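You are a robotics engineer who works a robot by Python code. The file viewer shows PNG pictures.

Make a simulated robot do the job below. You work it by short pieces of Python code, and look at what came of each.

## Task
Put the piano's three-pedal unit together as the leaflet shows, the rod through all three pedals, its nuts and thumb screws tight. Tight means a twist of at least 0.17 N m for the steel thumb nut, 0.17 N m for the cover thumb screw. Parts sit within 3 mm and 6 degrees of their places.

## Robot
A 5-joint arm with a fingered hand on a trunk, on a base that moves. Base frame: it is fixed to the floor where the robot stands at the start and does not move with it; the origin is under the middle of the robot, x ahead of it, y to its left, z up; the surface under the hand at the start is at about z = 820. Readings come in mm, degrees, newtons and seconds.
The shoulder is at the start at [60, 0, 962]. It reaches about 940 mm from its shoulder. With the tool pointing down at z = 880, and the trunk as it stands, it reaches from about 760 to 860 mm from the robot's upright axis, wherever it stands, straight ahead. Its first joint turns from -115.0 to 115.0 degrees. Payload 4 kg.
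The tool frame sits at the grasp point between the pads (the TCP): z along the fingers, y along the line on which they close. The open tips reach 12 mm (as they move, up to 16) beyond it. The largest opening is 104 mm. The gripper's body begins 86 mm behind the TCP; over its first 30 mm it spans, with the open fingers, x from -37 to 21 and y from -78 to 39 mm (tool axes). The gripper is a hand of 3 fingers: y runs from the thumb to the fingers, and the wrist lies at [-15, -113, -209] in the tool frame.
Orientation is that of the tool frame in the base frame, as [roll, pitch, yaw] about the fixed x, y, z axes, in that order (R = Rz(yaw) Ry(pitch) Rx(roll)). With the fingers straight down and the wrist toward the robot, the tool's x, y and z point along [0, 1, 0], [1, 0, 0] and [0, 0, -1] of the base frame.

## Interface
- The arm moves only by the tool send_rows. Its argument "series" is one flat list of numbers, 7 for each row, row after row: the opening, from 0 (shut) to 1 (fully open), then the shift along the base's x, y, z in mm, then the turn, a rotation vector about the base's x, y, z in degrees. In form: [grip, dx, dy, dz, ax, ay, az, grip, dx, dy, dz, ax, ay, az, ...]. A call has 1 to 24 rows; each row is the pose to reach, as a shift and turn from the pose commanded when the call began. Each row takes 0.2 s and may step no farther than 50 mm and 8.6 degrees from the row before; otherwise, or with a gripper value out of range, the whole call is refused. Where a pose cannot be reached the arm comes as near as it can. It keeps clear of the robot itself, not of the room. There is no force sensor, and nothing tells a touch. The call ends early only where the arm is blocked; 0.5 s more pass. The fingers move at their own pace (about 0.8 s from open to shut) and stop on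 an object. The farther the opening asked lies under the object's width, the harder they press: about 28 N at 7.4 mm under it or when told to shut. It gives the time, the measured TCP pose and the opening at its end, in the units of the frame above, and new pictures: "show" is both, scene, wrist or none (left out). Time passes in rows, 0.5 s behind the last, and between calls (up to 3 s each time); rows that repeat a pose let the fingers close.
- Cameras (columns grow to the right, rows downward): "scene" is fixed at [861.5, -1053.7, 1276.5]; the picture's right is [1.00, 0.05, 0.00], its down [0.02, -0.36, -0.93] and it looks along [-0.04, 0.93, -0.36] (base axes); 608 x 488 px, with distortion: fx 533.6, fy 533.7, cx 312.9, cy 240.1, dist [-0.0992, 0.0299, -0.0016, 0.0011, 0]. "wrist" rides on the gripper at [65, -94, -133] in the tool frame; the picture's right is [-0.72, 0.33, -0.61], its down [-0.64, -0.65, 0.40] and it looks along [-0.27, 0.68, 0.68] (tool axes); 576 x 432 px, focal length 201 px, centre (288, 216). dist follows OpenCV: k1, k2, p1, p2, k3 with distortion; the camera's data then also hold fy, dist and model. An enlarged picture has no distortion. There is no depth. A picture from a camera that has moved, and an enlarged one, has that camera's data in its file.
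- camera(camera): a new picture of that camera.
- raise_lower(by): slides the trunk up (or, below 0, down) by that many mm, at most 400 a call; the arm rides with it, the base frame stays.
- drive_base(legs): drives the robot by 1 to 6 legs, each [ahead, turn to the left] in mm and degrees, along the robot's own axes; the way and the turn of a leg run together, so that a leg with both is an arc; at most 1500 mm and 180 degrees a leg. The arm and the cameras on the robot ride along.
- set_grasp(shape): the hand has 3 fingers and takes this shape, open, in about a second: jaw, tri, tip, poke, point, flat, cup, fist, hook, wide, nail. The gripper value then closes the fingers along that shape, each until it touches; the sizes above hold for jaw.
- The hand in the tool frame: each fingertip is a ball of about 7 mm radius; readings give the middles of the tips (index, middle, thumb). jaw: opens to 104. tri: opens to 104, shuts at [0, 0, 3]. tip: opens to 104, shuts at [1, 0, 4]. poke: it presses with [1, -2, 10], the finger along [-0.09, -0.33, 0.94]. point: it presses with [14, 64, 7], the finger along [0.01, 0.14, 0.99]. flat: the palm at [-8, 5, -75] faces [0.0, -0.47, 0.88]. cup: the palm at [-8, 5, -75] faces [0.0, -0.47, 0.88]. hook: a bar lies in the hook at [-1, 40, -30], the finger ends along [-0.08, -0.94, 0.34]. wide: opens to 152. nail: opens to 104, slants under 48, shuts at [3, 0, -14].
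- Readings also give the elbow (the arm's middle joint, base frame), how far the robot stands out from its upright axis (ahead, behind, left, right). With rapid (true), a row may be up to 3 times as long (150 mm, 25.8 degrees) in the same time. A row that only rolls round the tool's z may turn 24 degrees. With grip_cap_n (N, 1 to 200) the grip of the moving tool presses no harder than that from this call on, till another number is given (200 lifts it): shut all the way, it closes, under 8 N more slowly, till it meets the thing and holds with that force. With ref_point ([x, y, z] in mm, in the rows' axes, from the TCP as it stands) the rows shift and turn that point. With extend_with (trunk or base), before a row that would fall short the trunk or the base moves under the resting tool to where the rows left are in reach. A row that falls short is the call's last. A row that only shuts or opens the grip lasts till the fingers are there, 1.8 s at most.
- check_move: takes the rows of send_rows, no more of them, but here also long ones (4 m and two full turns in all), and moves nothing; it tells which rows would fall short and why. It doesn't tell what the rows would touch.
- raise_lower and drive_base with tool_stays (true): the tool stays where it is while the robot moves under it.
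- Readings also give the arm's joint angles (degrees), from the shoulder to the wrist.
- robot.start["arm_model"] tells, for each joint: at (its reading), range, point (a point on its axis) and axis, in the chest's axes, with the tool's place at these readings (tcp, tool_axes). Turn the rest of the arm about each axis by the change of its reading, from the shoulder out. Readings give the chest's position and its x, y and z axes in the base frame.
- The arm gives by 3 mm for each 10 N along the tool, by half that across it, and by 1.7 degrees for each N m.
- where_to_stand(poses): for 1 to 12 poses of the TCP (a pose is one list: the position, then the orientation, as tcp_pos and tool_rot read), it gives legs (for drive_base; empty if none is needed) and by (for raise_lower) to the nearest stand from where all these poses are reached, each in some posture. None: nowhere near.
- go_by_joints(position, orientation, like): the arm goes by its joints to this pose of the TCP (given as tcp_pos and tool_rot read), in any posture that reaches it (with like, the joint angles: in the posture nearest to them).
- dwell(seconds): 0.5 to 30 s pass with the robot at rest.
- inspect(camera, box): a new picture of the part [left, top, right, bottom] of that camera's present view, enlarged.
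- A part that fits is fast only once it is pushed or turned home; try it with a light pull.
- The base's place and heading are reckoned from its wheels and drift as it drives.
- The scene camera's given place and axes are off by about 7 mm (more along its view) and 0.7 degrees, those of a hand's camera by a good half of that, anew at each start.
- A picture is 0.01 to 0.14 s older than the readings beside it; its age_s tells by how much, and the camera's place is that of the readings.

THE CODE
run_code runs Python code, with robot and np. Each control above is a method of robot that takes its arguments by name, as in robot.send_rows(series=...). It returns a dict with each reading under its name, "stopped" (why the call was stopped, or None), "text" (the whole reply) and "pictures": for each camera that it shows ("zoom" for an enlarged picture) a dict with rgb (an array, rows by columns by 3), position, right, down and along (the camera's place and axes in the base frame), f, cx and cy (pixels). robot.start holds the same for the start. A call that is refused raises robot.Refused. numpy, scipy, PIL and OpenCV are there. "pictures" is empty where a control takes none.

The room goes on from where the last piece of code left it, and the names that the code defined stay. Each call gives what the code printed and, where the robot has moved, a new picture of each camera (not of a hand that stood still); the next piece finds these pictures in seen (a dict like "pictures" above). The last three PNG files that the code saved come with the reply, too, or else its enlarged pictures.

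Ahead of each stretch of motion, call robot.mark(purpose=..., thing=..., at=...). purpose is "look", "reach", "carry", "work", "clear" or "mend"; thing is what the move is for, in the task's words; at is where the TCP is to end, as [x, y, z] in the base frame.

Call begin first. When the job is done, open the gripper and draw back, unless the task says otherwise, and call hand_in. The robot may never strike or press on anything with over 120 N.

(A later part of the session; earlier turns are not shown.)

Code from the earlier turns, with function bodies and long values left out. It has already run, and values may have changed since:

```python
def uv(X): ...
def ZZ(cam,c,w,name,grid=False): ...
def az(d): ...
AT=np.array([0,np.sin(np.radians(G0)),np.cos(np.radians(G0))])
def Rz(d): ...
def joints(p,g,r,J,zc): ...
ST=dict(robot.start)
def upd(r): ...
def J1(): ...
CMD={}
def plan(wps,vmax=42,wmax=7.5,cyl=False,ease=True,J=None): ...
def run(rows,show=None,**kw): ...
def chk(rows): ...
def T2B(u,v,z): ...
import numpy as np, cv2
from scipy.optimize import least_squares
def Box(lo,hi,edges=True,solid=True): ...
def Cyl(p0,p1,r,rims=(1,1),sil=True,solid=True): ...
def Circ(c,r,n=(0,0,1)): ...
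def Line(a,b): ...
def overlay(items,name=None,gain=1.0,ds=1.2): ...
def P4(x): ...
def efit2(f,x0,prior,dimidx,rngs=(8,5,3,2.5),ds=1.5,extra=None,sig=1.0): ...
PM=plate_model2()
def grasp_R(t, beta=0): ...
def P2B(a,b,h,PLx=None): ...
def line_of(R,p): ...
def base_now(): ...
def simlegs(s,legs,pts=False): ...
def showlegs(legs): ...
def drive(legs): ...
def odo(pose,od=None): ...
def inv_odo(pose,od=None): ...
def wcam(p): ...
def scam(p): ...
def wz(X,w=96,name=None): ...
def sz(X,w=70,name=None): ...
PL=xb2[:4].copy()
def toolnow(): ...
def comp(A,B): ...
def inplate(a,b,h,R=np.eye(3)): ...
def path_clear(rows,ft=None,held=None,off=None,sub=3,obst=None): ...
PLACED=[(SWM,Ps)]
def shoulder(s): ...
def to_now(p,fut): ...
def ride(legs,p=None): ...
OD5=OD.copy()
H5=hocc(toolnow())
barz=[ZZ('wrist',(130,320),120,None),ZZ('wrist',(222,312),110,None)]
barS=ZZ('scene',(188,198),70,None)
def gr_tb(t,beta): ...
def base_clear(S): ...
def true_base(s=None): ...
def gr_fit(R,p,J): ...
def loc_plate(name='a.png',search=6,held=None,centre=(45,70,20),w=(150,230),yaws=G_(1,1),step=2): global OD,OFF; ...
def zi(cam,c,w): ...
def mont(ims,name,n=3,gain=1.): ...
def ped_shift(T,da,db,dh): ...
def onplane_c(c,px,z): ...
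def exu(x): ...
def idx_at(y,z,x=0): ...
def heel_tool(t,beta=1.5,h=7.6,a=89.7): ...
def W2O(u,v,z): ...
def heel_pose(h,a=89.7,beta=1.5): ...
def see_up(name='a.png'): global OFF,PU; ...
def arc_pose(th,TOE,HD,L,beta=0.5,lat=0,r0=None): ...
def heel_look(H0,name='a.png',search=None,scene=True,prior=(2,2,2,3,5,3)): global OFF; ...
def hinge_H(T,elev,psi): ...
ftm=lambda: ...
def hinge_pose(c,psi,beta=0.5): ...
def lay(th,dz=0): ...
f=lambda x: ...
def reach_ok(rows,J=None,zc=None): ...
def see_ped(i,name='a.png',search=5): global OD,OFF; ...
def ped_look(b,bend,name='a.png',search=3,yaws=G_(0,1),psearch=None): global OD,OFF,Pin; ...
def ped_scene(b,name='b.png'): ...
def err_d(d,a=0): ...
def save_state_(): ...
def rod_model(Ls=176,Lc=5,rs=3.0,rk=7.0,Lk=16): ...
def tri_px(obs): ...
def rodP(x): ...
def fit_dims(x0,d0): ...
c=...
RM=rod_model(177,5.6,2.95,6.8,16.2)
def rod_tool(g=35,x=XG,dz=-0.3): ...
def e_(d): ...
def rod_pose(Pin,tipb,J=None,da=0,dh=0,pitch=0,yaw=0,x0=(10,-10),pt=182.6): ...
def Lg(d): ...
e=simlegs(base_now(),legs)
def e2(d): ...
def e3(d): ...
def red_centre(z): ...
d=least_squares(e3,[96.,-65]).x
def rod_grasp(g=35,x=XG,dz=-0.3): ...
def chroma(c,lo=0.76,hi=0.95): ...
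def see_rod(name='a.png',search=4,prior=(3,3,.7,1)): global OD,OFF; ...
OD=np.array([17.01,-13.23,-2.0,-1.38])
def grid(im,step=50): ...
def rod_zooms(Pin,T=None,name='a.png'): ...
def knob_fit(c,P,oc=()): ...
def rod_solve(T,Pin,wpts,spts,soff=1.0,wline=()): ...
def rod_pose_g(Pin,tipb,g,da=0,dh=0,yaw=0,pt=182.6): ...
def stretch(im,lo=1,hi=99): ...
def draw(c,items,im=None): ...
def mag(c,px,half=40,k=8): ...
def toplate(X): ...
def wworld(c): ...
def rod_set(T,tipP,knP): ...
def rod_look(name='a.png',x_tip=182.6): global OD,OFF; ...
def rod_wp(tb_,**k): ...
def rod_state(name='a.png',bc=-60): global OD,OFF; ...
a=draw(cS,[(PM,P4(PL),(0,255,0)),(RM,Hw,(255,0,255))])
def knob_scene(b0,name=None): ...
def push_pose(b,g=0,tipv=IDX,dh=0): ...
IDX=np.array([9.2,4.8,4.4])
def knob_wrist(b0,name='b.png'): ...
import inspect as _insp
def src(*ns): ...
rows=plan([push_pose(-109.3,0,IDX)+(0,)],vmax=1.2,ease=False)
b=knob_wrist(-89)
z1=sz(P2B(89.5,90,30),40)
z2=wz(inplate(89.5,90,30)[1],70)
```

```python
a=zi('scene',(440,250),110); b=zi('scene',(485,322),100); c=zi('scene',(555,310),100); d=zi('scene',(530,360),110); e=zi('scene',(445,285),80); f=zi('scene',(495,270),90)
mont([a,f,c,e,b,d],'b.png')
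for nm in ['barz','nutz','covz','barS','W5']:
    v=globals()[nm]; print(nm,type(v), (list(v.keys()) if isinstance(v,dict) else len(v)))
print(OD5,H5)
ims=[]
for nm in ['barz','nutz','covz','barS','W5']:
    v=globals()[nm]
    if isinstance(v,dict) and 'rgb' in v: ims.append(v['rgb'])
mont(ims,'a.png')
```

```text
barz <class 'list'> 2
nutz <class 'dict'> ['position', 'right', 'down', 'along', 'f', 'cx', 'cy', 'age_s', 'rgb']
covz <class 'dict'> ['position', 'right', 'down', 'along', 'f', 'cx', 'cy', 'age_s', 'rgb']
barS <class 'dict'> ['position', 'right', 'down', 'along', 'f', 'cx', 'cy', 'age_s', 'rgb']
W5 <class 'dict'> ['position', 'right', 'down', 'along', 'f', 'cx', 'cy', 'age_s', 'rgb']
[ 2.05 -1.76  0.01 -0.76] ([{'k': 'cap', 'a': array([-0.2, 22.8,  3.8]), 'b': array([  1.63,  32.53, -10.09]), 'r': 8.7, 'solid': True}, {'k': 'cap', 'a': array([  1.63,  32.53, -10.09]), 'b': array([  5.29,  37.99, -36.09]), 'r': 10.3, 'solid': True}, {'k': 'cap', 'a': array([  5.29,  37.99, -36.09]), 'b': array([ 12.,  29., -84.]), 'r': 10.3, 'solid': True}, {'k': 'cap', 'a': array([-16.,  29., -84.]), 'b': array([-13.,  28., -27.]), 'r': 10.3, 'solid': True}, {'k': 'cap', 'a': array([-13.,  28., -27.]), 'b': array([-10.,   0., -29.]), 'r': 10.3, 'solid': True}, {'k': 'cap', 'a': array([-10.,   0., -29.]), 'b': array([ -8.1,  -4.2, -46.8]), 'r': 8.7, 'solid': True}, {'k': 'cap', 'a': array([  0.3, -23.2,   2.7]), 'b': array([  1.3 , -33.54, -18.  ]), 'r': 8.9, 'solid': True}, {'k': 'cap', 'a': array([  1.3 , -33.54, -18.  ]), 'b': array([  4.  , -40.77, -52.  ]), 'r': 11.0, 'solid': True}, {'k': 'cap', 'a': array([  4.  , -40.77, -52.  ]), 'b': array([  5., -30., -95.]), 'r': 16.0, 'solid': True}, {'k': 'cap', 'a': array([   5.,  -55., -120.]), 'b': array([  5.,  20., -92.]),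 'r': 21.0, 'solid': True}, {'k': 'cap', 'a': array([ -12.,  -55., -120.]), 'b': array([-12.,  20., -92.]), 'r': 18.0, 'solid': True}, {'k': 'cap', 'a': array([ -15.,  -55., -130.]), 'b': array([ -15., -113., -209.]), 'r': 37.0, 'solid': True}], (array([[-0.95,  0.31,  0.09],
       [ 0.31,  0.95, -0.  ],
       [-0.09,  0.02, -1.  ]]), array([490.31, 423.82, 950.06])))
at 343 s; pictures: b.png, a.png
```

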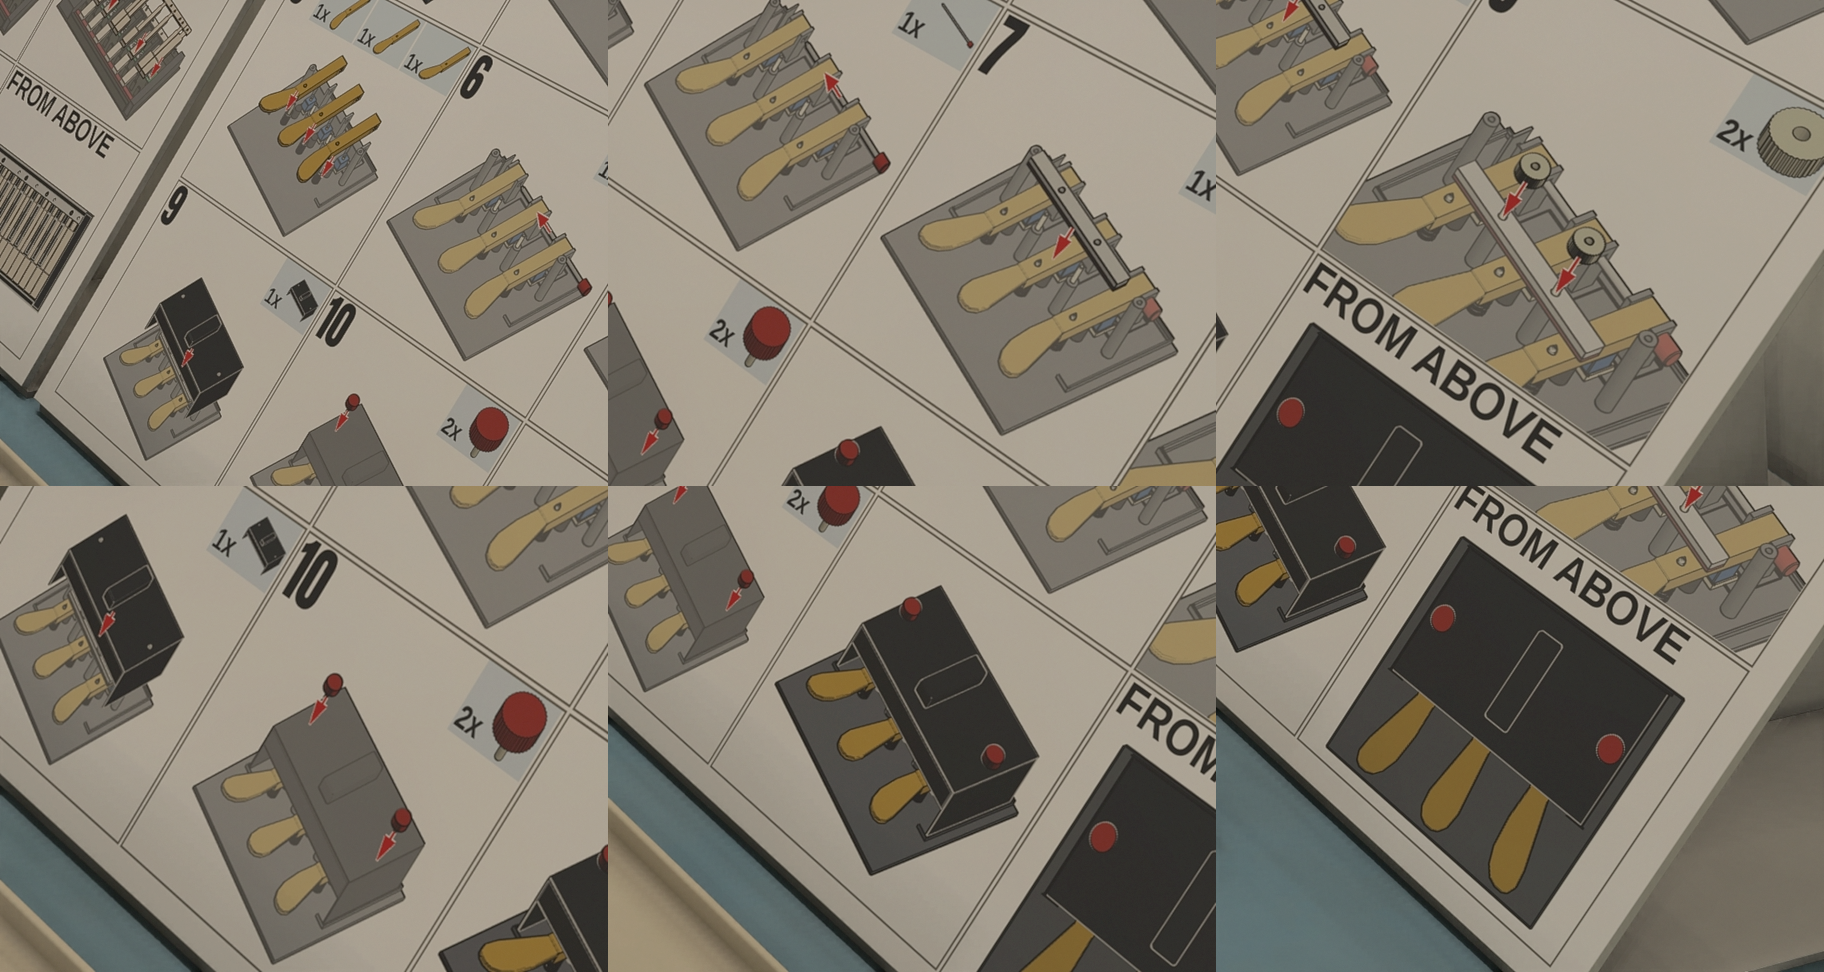

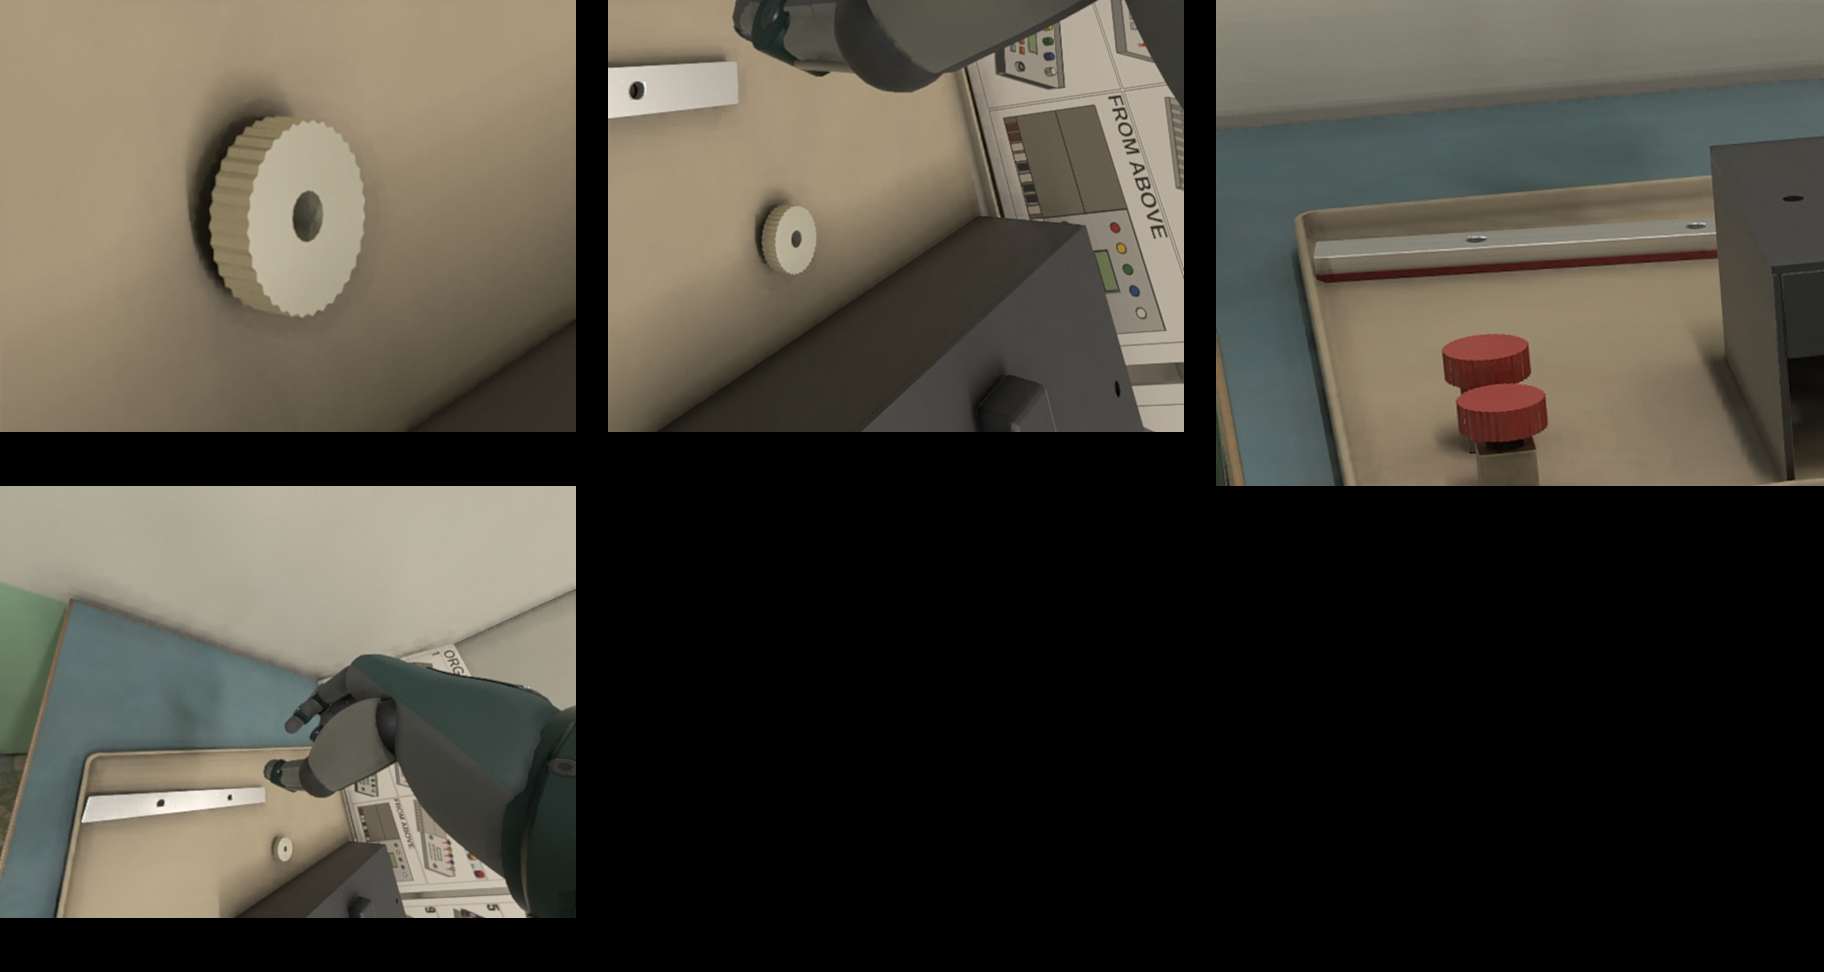

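```python
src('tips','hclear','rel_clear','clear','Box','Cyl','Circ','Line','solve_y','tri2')
cS=scam(barS)
def w5cam(z):
    c=wcam(z); d=dict(c); Rw,tw=inv_odo((c['R'],c['o']),OD5); d.update(R=Rw,o=tw); return d
cB=[w5cam(z) for z in barz]
mont([grid(c['rgb']) for c in cB+[cS]],'a.png')
```

```text
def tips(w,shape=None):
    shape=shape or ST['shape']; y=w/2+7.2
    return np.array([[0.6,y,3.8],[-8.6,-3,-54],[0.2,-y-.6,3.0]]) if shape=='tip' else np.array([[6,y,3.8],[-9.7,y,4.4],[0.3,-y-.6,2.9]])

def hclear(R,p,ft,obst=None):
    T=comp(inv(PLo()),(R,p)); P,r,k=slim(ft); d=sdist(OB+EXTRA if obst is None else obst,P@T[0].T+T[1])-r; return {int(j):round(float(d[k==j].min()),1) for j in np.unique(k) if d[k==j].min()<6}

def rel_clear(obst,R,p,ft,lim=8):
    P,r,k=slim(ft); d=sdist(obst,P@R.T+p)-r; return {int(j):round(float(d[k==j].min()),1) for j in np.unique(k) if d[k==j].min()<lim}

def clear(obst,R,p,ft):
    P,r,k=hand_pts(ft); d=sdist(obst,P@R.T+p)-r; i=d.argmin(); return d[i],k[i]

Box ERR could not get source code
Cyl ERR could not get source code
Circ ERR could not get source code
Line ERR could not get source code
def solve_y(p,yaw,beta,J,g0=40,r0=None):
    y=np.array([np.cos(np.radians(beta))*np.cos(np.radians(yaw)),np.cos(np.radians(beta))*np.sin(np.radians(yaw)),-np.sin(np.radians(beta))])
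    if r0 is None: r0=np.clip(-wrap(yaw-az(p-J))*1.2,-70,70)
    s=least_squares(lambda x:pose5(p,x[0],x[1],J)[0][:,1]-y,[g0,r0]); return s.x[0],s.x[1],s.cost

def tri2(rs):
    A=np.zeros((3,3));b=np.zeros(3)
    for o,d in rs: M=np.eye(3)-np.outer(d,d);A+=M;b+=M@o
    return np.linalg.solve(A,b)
at 343 s; pictures: a.png
```

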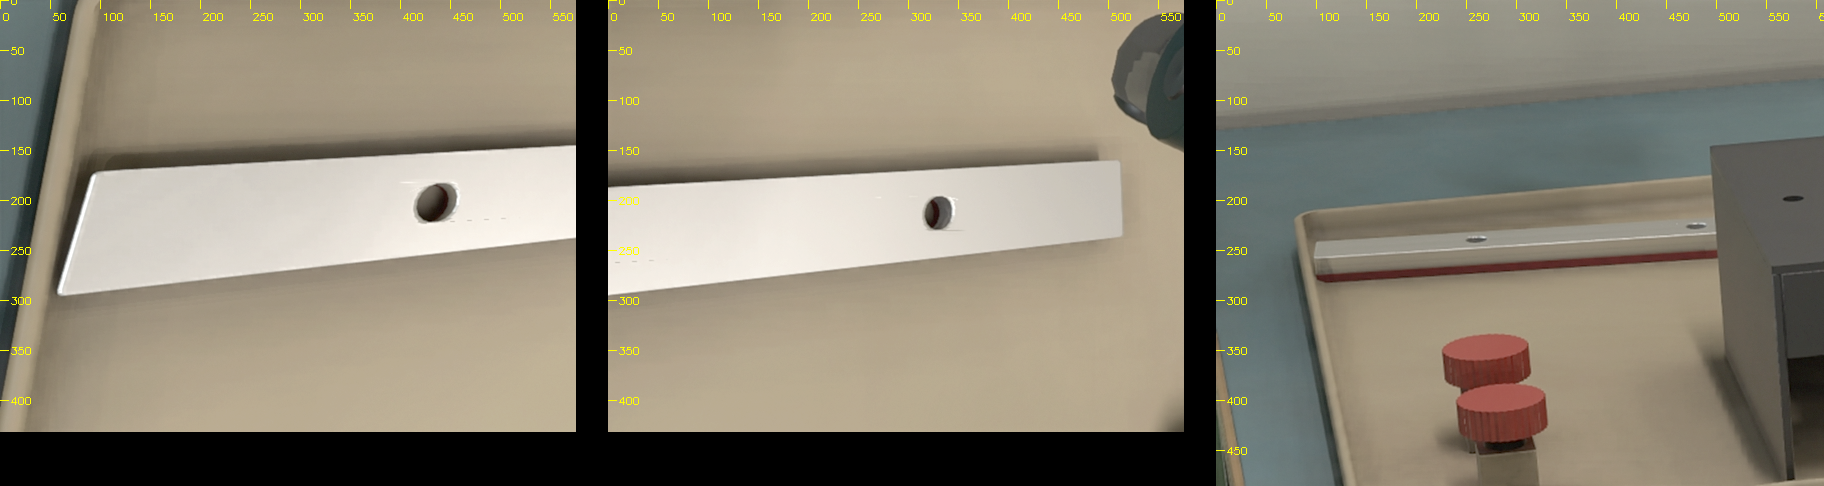

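```python
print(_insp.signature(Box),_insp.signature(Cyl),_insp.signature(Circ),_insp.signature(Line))
for z in (833.,834.,835.):
    P=[uv(onplane_c(cB[0],p,z)) for p in [(93,172),(57,295),(436,202)]]+[uv(onplane_c(cB[1],p,z)) for p in [(511,160),(514,236),(331,213)]]
    print(z,np.round(P,1).tolist(), np.linalg.norm(P[2]-P[5]))
print(uv(tri_px([(cB[0],(436,202)),(cS,(260,239))])), uv(tri_px([(cB[1],(331,213)),(cS,(480,226))])))
print([uv(onplane_c(cS,p,825)) for p in [(102,282),(500,257)]],[uv(onplane_c(cS,p,834)) for p in [(101,258),(99,242),(260,239),(480,226)]])
def barm(L,W,H,hr=3.3,felt=2.):
    return [Box([-L/2,-W/2,0],[L/2,W/2,H]),Circ([-36,0,H],hr),Circ([36,0,H],hr),Line([-L/2,-W/2,felt],[L/2,-W/2,felt]),Line([-L/2,W/2,felt],[L/2,W/2,felt])]
```

```text
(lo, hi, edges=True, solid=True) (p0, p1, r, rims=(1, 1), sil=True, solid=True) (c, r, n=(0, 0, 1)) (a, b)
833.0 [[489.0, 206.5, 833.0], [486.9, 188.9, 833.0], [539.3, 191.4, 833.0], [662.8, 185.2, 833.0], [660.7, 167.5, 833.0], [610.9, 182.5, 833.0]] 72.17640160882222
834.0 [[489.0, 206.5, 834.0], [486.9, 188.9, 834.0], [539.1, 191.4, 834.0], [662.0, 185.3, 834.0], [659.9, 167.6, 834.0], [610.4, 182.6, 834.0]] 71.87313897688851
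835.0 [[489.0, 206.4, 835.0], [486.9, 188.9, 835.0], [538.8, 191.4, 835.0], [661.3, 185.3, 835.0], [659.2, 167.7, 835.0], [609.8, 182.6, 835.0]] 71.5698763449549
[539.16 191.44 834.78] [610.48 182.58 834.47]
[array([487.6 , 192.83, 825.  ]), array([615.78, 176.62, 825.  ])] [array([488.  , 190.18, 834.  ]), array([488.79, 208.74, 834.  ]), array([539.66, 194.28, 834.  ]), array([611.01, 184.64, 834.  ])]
at 343 s; pictures: none, as the robot has not moved
```

```python
import linecache,re
ks=sorted([k for k in linecache.cache if k.startswith('code')],key=lambda s:int(s[4:]))
print(len(ks),ks[:3],ks[-3:])
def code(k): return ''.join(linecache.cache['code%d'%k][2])
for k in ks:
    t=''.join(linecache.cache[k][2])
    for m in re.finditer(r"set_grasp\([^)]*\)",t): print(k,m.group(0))
am=robot.start['arm_model']; print(am if not isinstance(am,dict) else {k:(v if k!='joints' else [(j['at'],j['range']) for j in v]) for k,v in am.items()})
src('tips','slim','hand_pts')
```

```text
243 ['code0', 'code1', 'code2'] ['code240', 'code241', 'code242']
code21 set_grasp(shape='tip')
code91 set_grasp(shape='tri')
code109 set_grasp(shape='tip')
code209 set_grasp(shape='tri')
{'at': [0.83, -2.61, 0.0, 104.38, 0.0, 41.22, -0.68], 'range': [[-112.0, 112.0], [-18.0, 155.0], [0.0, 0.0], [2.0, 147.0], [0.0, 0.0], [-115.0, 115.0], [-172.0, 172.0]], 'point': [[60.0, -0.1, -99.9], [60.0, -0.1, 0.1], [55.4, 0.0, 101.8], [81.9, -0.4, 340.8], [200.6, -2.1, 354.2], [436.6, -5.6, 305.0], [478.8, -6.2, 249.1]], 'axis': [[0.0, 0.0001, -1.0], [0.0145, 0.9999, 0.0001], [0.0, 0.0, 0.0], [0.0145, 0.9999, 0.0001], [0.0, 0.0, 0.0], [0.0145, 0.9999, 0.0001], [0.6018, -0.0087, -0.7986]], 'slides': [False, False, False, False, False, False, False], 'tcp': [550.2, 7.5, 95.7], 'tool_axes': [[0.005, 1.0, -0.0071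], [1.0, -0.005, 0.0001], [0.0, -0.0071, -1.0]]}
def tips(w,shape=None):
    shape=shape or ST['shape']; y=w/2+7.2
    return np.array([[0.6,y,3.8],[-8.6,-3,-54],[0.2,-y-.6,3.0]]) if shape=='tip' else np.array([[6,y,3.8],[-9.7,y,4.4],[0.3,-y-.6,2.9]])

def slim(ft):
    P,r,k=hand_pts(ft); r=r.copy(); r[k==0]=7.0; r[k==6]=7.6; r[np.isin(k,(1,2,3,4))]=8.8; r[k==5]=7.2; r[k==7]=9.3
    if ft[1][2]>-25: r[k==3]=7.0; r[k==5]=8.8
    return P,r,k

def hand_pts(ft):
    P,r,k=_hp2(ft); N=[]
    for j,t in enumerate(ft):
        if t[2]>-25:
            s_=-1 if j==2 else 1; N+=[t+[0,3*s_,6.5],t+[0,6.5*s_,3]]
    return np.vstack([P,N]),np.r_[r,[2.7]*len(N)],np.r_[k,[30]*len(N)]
at 343 s; pictures: none, as the robot has not moved
```

```python
r=robot.camera(camera='wrist'); print({k:r[k] for k in r if k not in('pictures','text')})
print(ST['fingertips'])
z1=sz(P2B(89.5,-95,30),30); z2=wz(inplate(89.5,-92,33)[1],40); z3=wz(inplate(89.5,92,36)[1],100)
mont([z1['rgb'],z2['rgb'],z3['rgb']],'c.png',gain=1.3)
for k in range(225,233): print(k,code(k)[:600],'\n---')
```

```text
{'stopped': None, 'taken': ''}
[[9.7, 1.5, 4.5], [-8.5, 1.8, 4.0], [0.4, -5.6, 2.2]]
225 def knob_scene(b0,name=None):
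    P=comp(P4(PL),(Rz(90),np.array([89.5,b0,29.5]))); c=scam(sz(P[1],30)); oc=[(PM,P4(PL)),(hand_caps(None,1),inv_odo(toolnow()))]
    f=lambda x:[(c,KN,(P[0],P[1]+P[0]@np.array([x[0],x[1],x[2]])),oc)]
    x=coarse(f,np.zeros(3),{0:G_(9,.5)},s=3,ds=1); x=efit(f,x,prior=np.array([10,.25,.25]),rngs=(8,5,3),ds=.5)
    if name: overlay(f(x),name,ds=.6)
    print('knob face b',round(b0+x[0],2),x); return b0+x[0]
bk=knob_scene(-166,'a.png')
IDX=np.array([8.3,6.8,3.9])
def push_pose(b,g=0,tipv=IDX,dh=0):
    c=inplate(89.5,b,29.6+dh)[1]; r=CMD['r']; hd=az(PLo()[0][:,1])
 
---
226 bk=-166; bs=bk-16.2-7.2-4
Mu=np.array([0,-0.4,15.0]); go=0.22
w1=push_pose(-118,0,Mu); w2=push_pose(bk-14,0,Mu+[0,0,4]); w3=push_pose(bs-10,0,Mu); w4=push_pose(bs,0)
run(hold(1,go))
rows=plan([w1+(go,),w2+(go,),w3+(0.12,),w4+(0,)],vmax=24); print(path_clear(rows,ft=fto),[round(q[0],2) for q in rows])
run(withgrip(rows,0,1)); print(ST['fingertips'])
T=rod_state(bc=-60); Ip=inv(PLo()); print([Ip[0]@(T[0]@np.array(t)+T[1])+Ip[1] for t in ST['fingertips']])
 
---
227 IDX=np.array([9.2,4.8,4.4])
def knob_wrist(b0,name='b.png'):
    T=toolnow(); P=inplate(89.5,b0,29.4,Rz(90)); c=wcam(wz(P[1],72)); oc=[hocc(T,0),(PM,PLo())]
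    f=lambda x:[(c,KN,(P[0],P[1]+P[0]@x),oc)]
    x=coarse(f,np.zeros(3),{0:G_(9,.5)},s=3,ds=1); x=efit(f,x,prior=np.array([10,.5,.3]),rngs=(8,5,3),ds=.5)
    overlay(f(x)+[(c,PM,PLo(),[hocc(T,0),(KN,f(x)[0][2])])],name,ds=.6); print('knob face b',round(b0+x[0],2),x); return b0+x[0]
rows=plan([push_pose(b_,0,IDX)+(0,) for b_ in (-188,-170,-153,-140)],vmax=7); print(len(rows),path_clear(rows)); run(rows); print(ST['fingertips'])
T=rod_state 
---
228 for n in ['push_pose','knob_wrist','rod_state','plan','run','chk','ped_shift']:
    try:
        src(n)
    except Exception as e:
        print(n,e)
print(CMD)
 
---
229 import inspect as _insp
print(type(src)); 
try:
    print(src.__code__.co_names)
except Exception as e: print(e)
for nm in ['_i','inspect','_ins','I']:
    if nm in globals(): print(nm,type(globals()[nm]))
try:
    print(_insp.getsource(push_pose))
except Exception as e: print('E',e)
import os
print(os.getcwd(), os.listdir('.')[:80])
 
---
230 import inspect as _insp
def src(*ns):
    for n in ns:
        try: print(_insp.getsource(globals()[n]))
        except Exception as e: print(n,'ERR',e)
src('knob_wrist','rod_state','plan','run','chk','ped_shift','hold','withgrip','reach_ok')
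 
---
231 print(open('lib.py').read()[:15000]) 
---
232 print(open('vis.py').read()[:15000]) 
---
at 343 s; pictures: c.png
```

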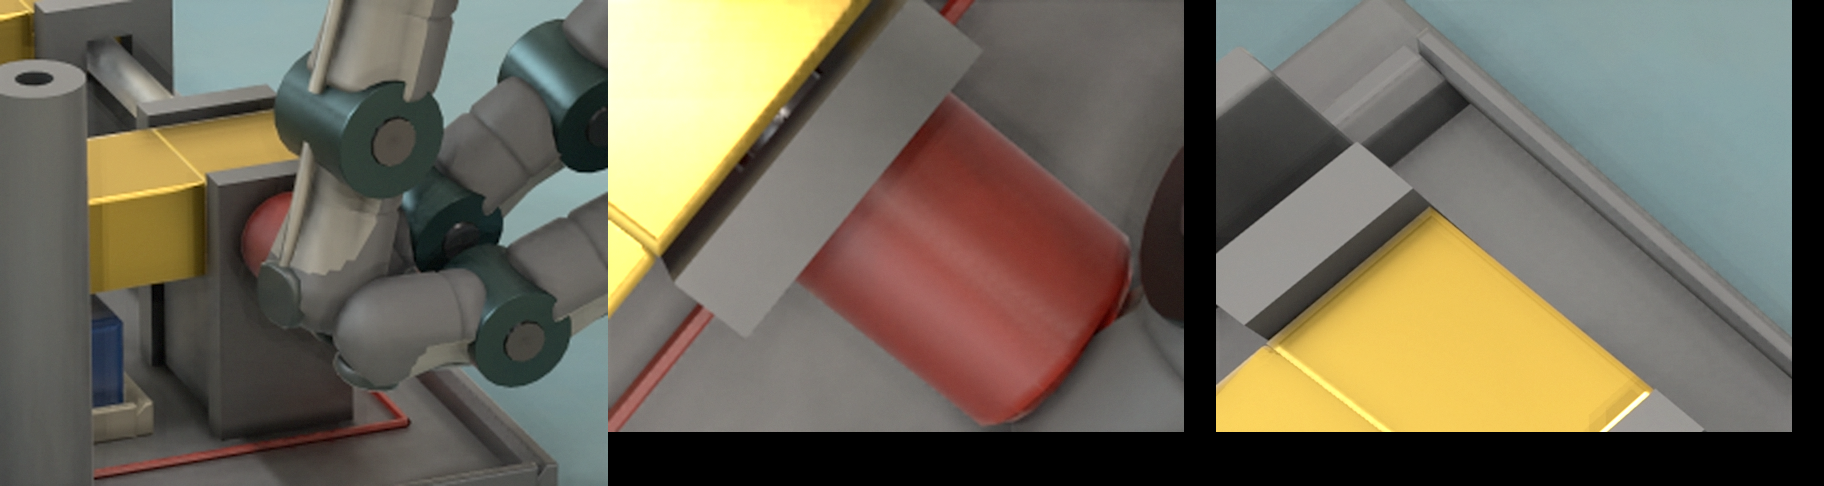

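```python
PLACED.append((RM,comp(P4(PL),(Rz(90),np.array([89.5,-88.5,29.6])))))
def barm(L,W,H,hr=3.3,felt=2.):
    return [Box([-L/2,-W/2,0],[L/2,W/2,H]),Circ([-36,0,H],hr),Circ([36,0,H],hr)]
c0=T2B(574.7,187,825)
def f(x,build=True):
    m=barm(*x[4:8]) if build else None; P=P4(np.r_[c0+[x[0],x[1],0],21.3-7+x[2]])
    Ps=(P[0],P[1]+cS['R'][:,0]*x[8]+cS['R'][:,1]*x[9]); Pw=(P[0],P[1]+[0,0,x[3]])
    return [(cB[0],m,Pw,[]),(cB[1],m,Pw,[]),(cS,m,Ps,[([Box([48,-300,-10],[300,-100,100])],P)])]
x=efit2(f,np.r_[0,0,0,0,174.3,17.8,9.6,3.3,0,0],np.r_[3,3,2,1,3,2,2,1,2,2],[4,5,6,7]); print(x); overlay(f(x),'a.png')
BARW=np.r_[c0+[x[0],x[1],0],21.3-7+x[2]]; print(uv(BARW[:3]),BARW[3]-21.3)
for h in (90,85,80,70,60,55,45,24):
    for u in range(160,80,-1):
        s=odo((Rz(h+21.3),T2B(u,-540,0))); 
        if base_clear([np.r_[s[1][:2],az(s[0][:,0])]])[0]>=15: print(h,u,round(u+60*np.cos(np.radians(h)))); break
for t in (-17,-20,-24,-28): Rg=grasp_R(t,-1.6); print(t,gr_tb(t,-1.6),az(Rg@AT))
print(true_base())
```

```text
fit [(207, 0.43), (274, 0.37), (323, 0.61)]
[  0.38   0.17   0.    -0.88 175.5   18.21   8.59   3.4   -0.37  -0.86]
[575.12 187.02 825.  ] -6.998940869298817
90 109 109
85 110 115
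80 113 123
70 124 145
60 141 171
55 149 183
45 145 187
24 149 204
-17 (np.float64(41.70005837194519), np.float64(-26.061305945339573)) -20.548703708343822
-20 (np.float64(42.829862890914185), np.float64(-30.19238876691521)) -23.690412462116164
-24 (np.float64(44.56117120673473), np.float64(-35.411384267829106)) -27.577264678686365
-28 (np.float64(46.52210188451274), np.float64(-40.29503945659873)) -31.111019503703854
[ 140.43 -647.16   24.69]
at 343 s; pictures: a.png
```

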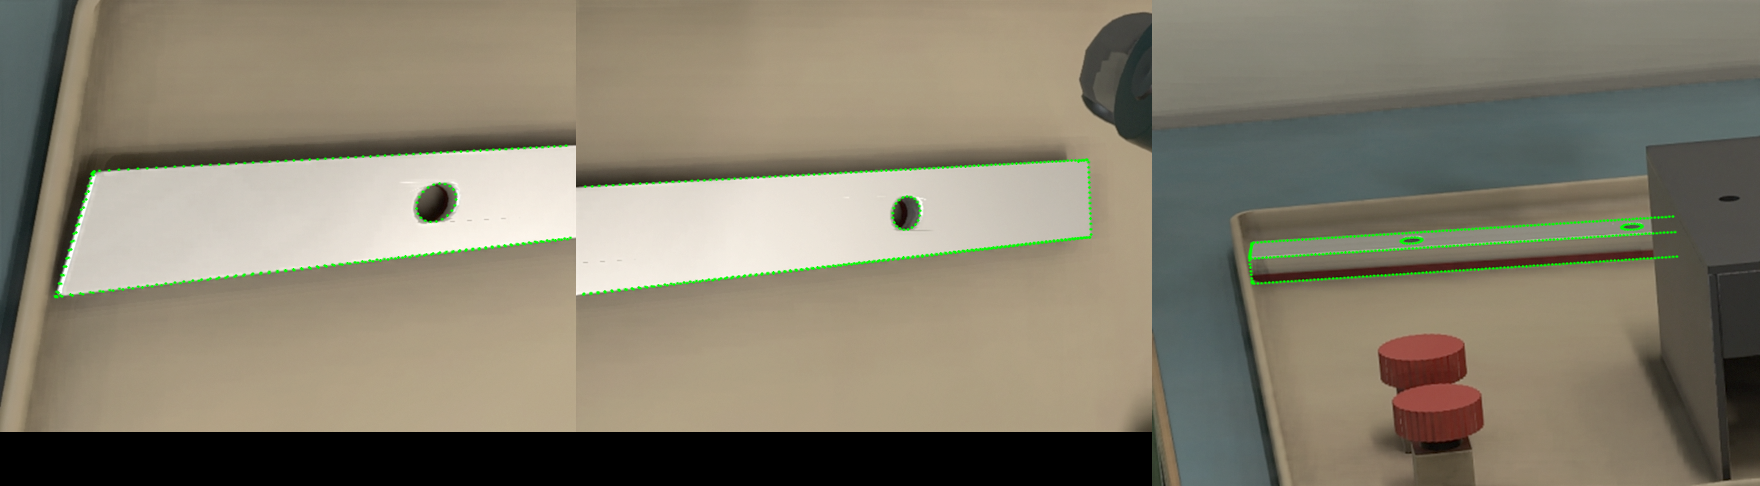

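```python
BL,BW,BH=176.,18.,8.5
BARM=barm(BL,BW,BH,3.4)
tB=-24.
def bar_T(t=tB,beta=0,h=8.,mid=np.array([1.,0,-5])):
    Bo=odo(P4(BARW)); R=Bo[0]@Rz(90)@grasp_R(t,beta); return (R,Bo[1]+[0,0,h]-R@mid)
Tt=bar_T(); Wl,al=line_of(*Tt); n=np.array([-al[1],al[0]])
L=lambda d:[[-62,65],[d,0]]
d=least_squares(lambda d:(shoulder(simlegs(base_now(),L(d[0])))[:2]-Wl)@n,[150.]).x[0]; legs=L(d); showlegs(legs); fut=simlegs(base_now(),legs); print(true_base(fut))
Jf=shoulder(fut); g,r=gr_fit(Tt[0],Tt[1],Jf); print(g,r,joints(Tt[1],g,r,Jf,892.))
# hover, seen from the future stand: 560 mm out along the line to the bar
dirn=(Tt[1]-Jf)[:2]; D=np.linalg.norm(dirn); ph=np.r_[Jf[:2]+dirn/D*585,985.]
pn=to_now(ph,fut); print(D,uv(pn),uv(ph)); ride(legs,pn)
w0=(ped_shift(None,0,-7,3),0,CMD['r'],0); w1=(ped_shift(None,0,-16,35),4,CMD['r']-4,0)
rows=plan([w0,w1,(pn,g,r,0)],vmax=42); print(len(rows),path_clear(rows),reach_ok(rows),chk(rows)); print([uv(q[1]).round() for q in rows])
```

```text
legs [[-62.0, 65.0], [178.6, 0.0]] centre [ 116.59 -515.71] heading 87.6 shoulder [ 119.11 -455.76] gaps (14, 642)
[ 109.57 -517.95   89.69]
43.14797987992564 -36.49440088491656 (np.float64(73.84511770972833), np.float64(57.689014577877), np.float64(41.00993905339858), np.float64(38.153066488798785), np.float64(676.1207505961485))
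796.670941349328 [ 767.9  -755.37  985.  ] [479.97   4.68 985.  ]
tcp rides u 473.0 770.0 v -721.0 -31.0 z 985.0
wrist dist 536 652 q2 [10, 42] q4max 92 q6 [35, 82]
12 17/c1 31/c0 44/c0 72/c0 99/c-1 99/c-1 99/c-1 99/c-1 99/c-1 99/c-1 99/c-1 99/c-1 True ['every row is in reach']
[array([ 744., -400.,  879.]), array([ 744., -413.,  908.]), array([ 745., -438.,  928.]), array([ 747., -472.,  946.]), array([ 750., -510.,  959.]), array([ 752., -548.,  968.]), array([ 755., -588.,  975.]), array([ 758., -628.,  980.]), array([ 761., -667.,  983.]), array([ 764., -707.,  984.]), array([ 767., -739.,  985.]), array([ 768., -755.,  985.])]
at 343 s; pictures: scene, wrist
```

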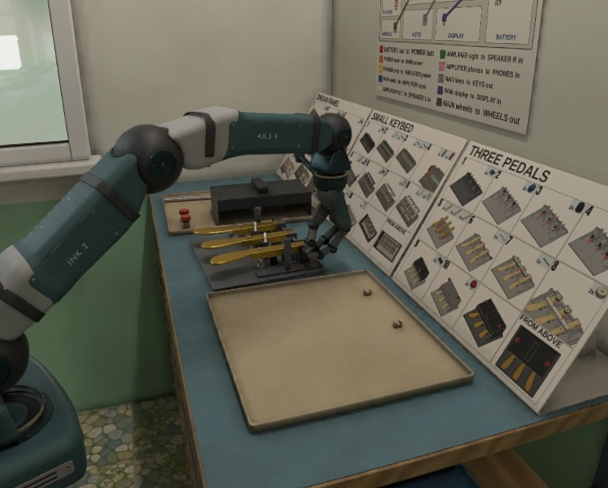

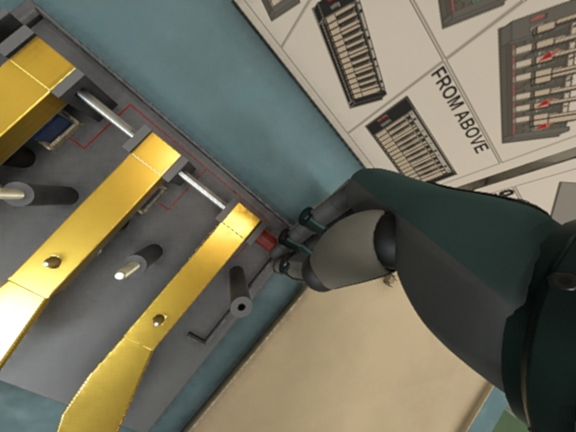

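```python
pn=W2O(742,-440,985)
robot.mark(purpose='clear',thing='rod',at=[float(v) for v in pn])
rows=plan([w0,(ped_shift(None,0,-16,35),5,CMD['r']-5,0),(pn,g,r,0)],vmax=36,wmax=8); print(len(rows),path_clear(rows),reach_ok(rows),chk(rows)); ride(legs,pn)
run(rows)
z1=sz(P2B(89.5,-95,30),30); z2=sz(P2B(50,0,30),110); mont([z1['rgb'],z2['rgb']],'c.png',gain=1.2)
knob_scene(-89,'a.png')
```

```text
wrist dist 529 652 q2 [9, 43] q4max 94 q6 [34, 82]
11 17/c1 30/c0 35/c0 47/c0 60/c0 73/c0 85/c0 94/c0 99/c-1 99/c-1 99/c-1 True ['every row is in reach']
tcp rides u 199.0 737.0 v -428.0 79.0 z 984.0
t 345.2 tcp [ 866.4 -156.2  984.2] err [-1.16  0.31  0.27] rot err [ 0.08 -0.04 -0.1 ] w 0.2 q [5.6, 8.6, 0.0, 93.9, 0.0, 34.4, -36.5] chest [367.5, -549.5, 892.2]
fit [(196, 0.9)] sd [0.42 0.16 0.19]
knob face b -88.9 [0.1  0.02 0.01]
at 345 s; pictures: scene, wrist, c.png, a.png
```

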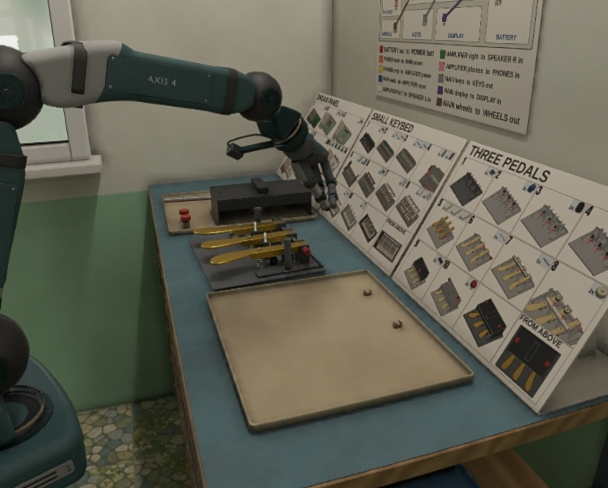

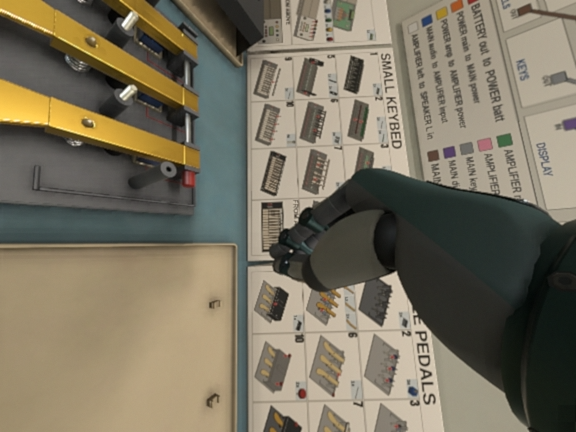

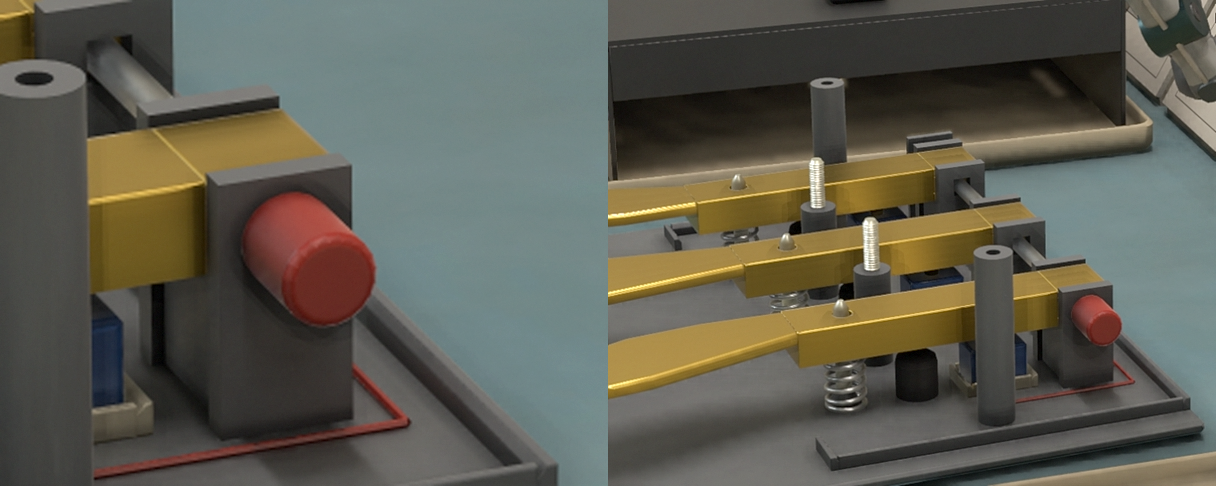

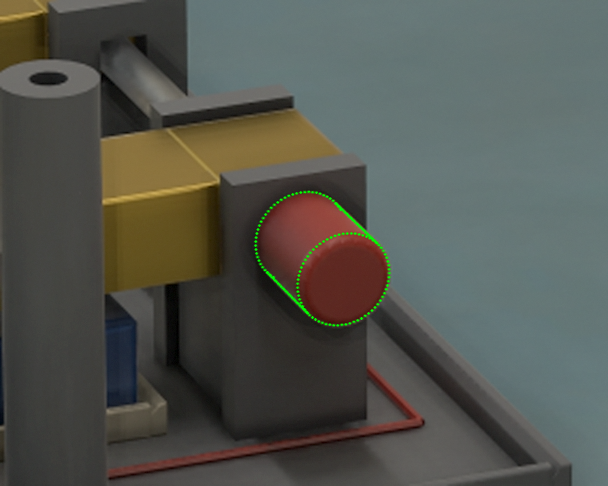

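```python
T=loc_plate('a.png',search=4,centre=(60,-70,20),w=(200,260))
z1=wz(inplate(89.5,90,33)[1],40); z2=wz(inplate(-25,-118,4)[1],70); z3=wz(inplate(100,-118,4)[1],70); z4=wz(inplate(22.5,-36,45)[1],60)
RIMZ=dict(od=OD.copy(),z=[z2,z3,wz(inplate(40,-110,4)[1],200)])
mont([z1['rgb'],z2['rgb'],z3['rgb'],z4['rgb']],'c.png',n=2,gain=1.3)
print([ (q['k'],np.round(q['lo'],1).tolist(),np.round(q['hi'],1).tolist()) for q in PM if q['k']=='box' and q['hi'][2]<12])
```

```text
fit [(614, 0.41), (967, 0.42)] sd [0.1  0.11 0.16 0.03]
OD [ 15.2  -12.05  -1.28  -2.09] [-0.93  0.34 -0.21  0.01]
OFF [1.9  0.16 1.27]
[('box', [-125.0, -135.0, -9.0], [112.0, 135.0, 0.0]), ('box', [43.5, -83.0, 0.0], [71.5, -61.0, 4.8]), ('box', [43.5, -11.0, 0.0], [71.5, 11.0, 4.8]), ('box', [43.5, 61.0, 0.0], [71.5, 83.0, 4.8])]
at 345 s; pictures: a.png, c.png
```

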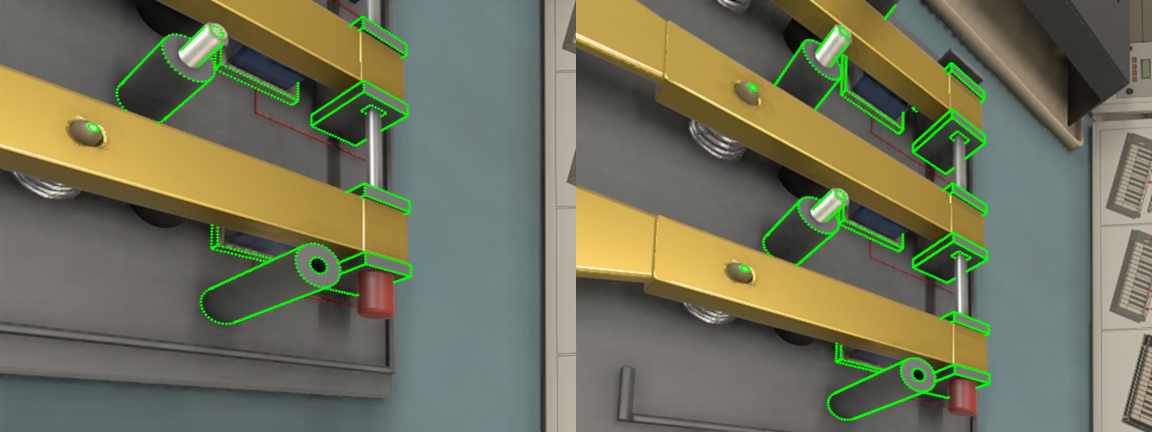

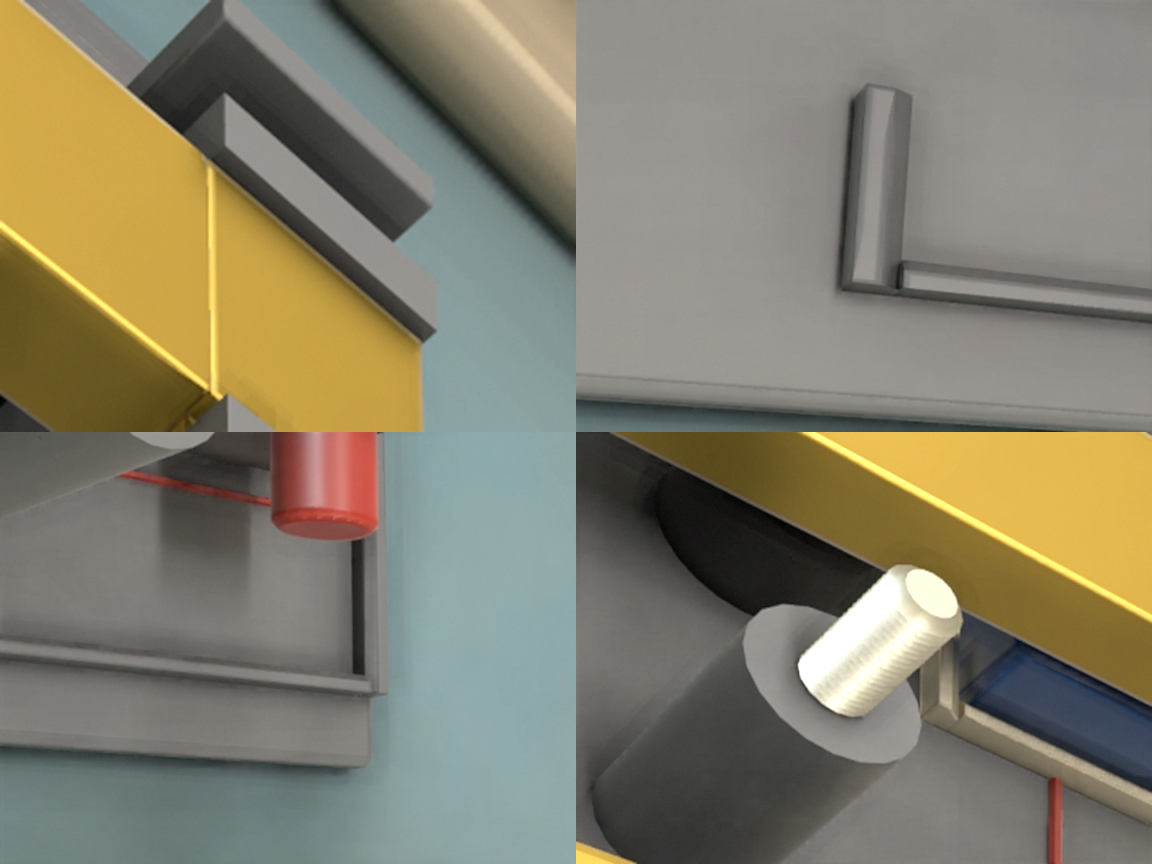

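```python
Tt=bar_T(); Wl,al=line_of(*Tt); n=np.array([-al[1],al[0]])
L=lambda d:[[-66,64],[d,0]]
d=least_squares(lambda d:(shoulder(simlegs(base_now(),L(d[0])))[:2]-Wl)@n,[150.]).x[0]; legs=L(d); showlegs(legs); fut=simlegs(base_now(),legs); print(true_base(fut))
Jf=shoulder(fut); g,r=gr_fit(Tt[0],Tt[1],Jf); print(g,r,joints(Tt[1],g,r,Jf,892.))
robot.mark(purpose='reach',thing='stop bar',at=[float(v) for v in Tt[1]])
drive(legs)
upd(robot.set_grasp(shape='nail')); CMD['grip']=1.0; print(ST['fingertips'],ST['width'],true_base())
```

```text
legs [[-66.0, 64.0], [185.1, 0.0]] centre [ 117.44 -511.71] heading 86.6 shoulder [ 120.98 -451.81] gaps (13, 639)
[ 111.02 -514.43   88.71]
43.14797987992564 -36.494400884916516 (np.float64(73.85740520819346), np.float64(56.257785596853545), np.float64(43.70179527234205), np.float64(36.892439250878766), np.float64(671.872037500258))
 t 349.7 base [ 295.4  -437.4   108.07] shoulder [ 119.72 -454.92  892.08] heading 86.77077412109027 tcp [216.52 112.96 982.2 ] w 0.2
[[2.8, 51.3, 5.1], [-8.6, -6.1, -44.5], [0.0, -55.7, 2.3]] 96.0 [ 110.09 -518.03   88.78]
at 351 s; pictures: scene, wrist
```

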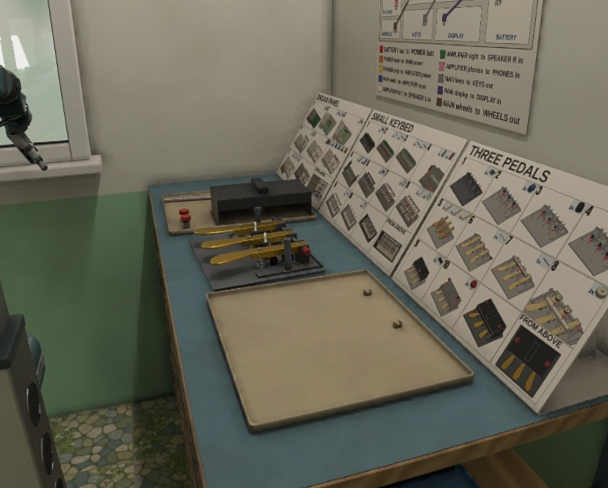

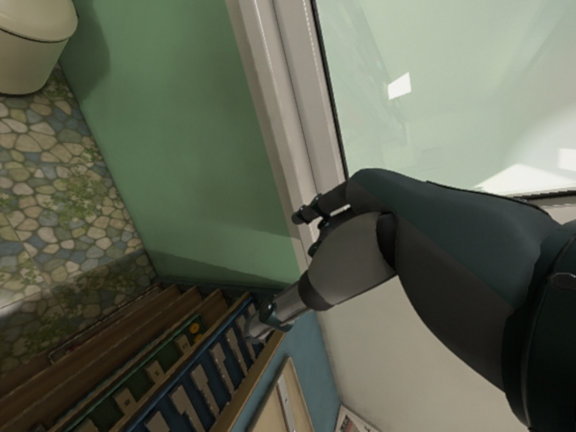

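```python
Tt=bar_T(); g,r=gr_fit(Tt[0],Tt[1],J1()); print(g,r)
p1=Tt[1]+Rz(21.3)@np.array([-22,-14,62.])
pm=W2O(430,135,962)
rows=plan([(pm,g,r,.55),(p1,g,r,.30)],vmax=44); print(len(rows),reach_ok(rows),chk(rows))
run(rows); print(ST['fingertips'],ST['width'])
```

```text
43.147928709342494 -36.41530338454985
wrist dist 531 667 q2 [9, 49] q4max 93 q6 [34, 41]
11 True ['every row is in reach']
t 353.6 tcp [489.6 359.5 890.9] err [-0.56 -1.11  1.34] rot err [-0.01 -0.05  0.09] w 33.2 q [33.4, 48.8, 0.0, 47.0, 0.0, 41.0, -36.5] chest [295.6, -437.9, 892.1]
[[1.9, 23.1, -14.0], [-8.9, -4.1, -46.7], [1.3, -24.4, -15.0]] 33.2
at 354 s; pictures: scene, wrist
```

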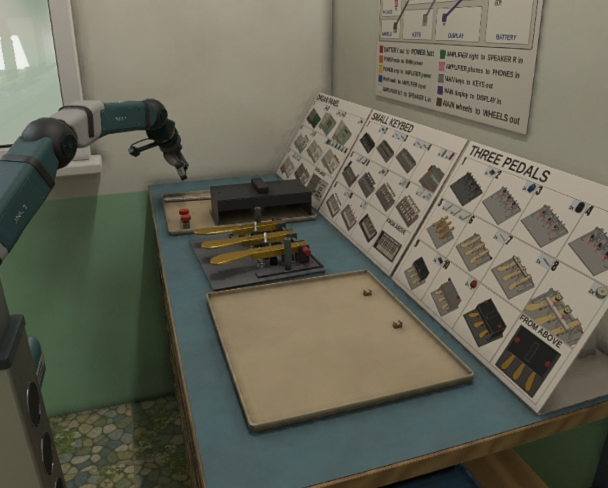

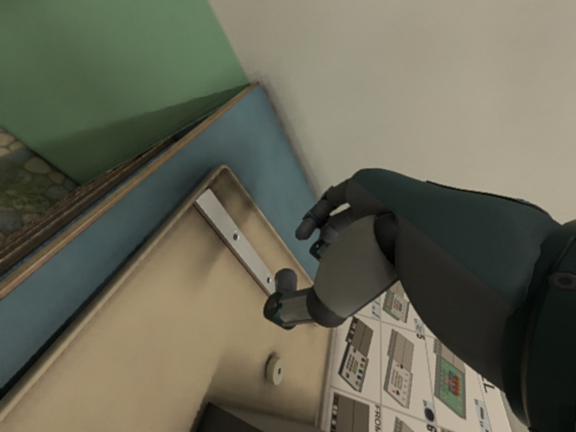

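```python
T=toolnow()
zt=ZZ('wrist',(285,297),80,None); zf=ZZ('wrist',(320,222),80,None); zb=ZZ('wrist',(270,340),200,None); zs=sz(inv_odo(T)[1]+[0,0,20],45)
zb1=ZZ('wrist',(225,222),90,None); zb2=ZZ('wrist',(255,262),90,None)
mont([zt['rgb'],zf['rgb'],zs['rgb'],zb['rgb'],zb1['rgb'],zb2['rgb']],'c.png',gain=1.3)
print(uv(inv_odo(T)[1]))
```

```text
[554.38 172.63 891.25]
at 354 s; pictures: c.png
```

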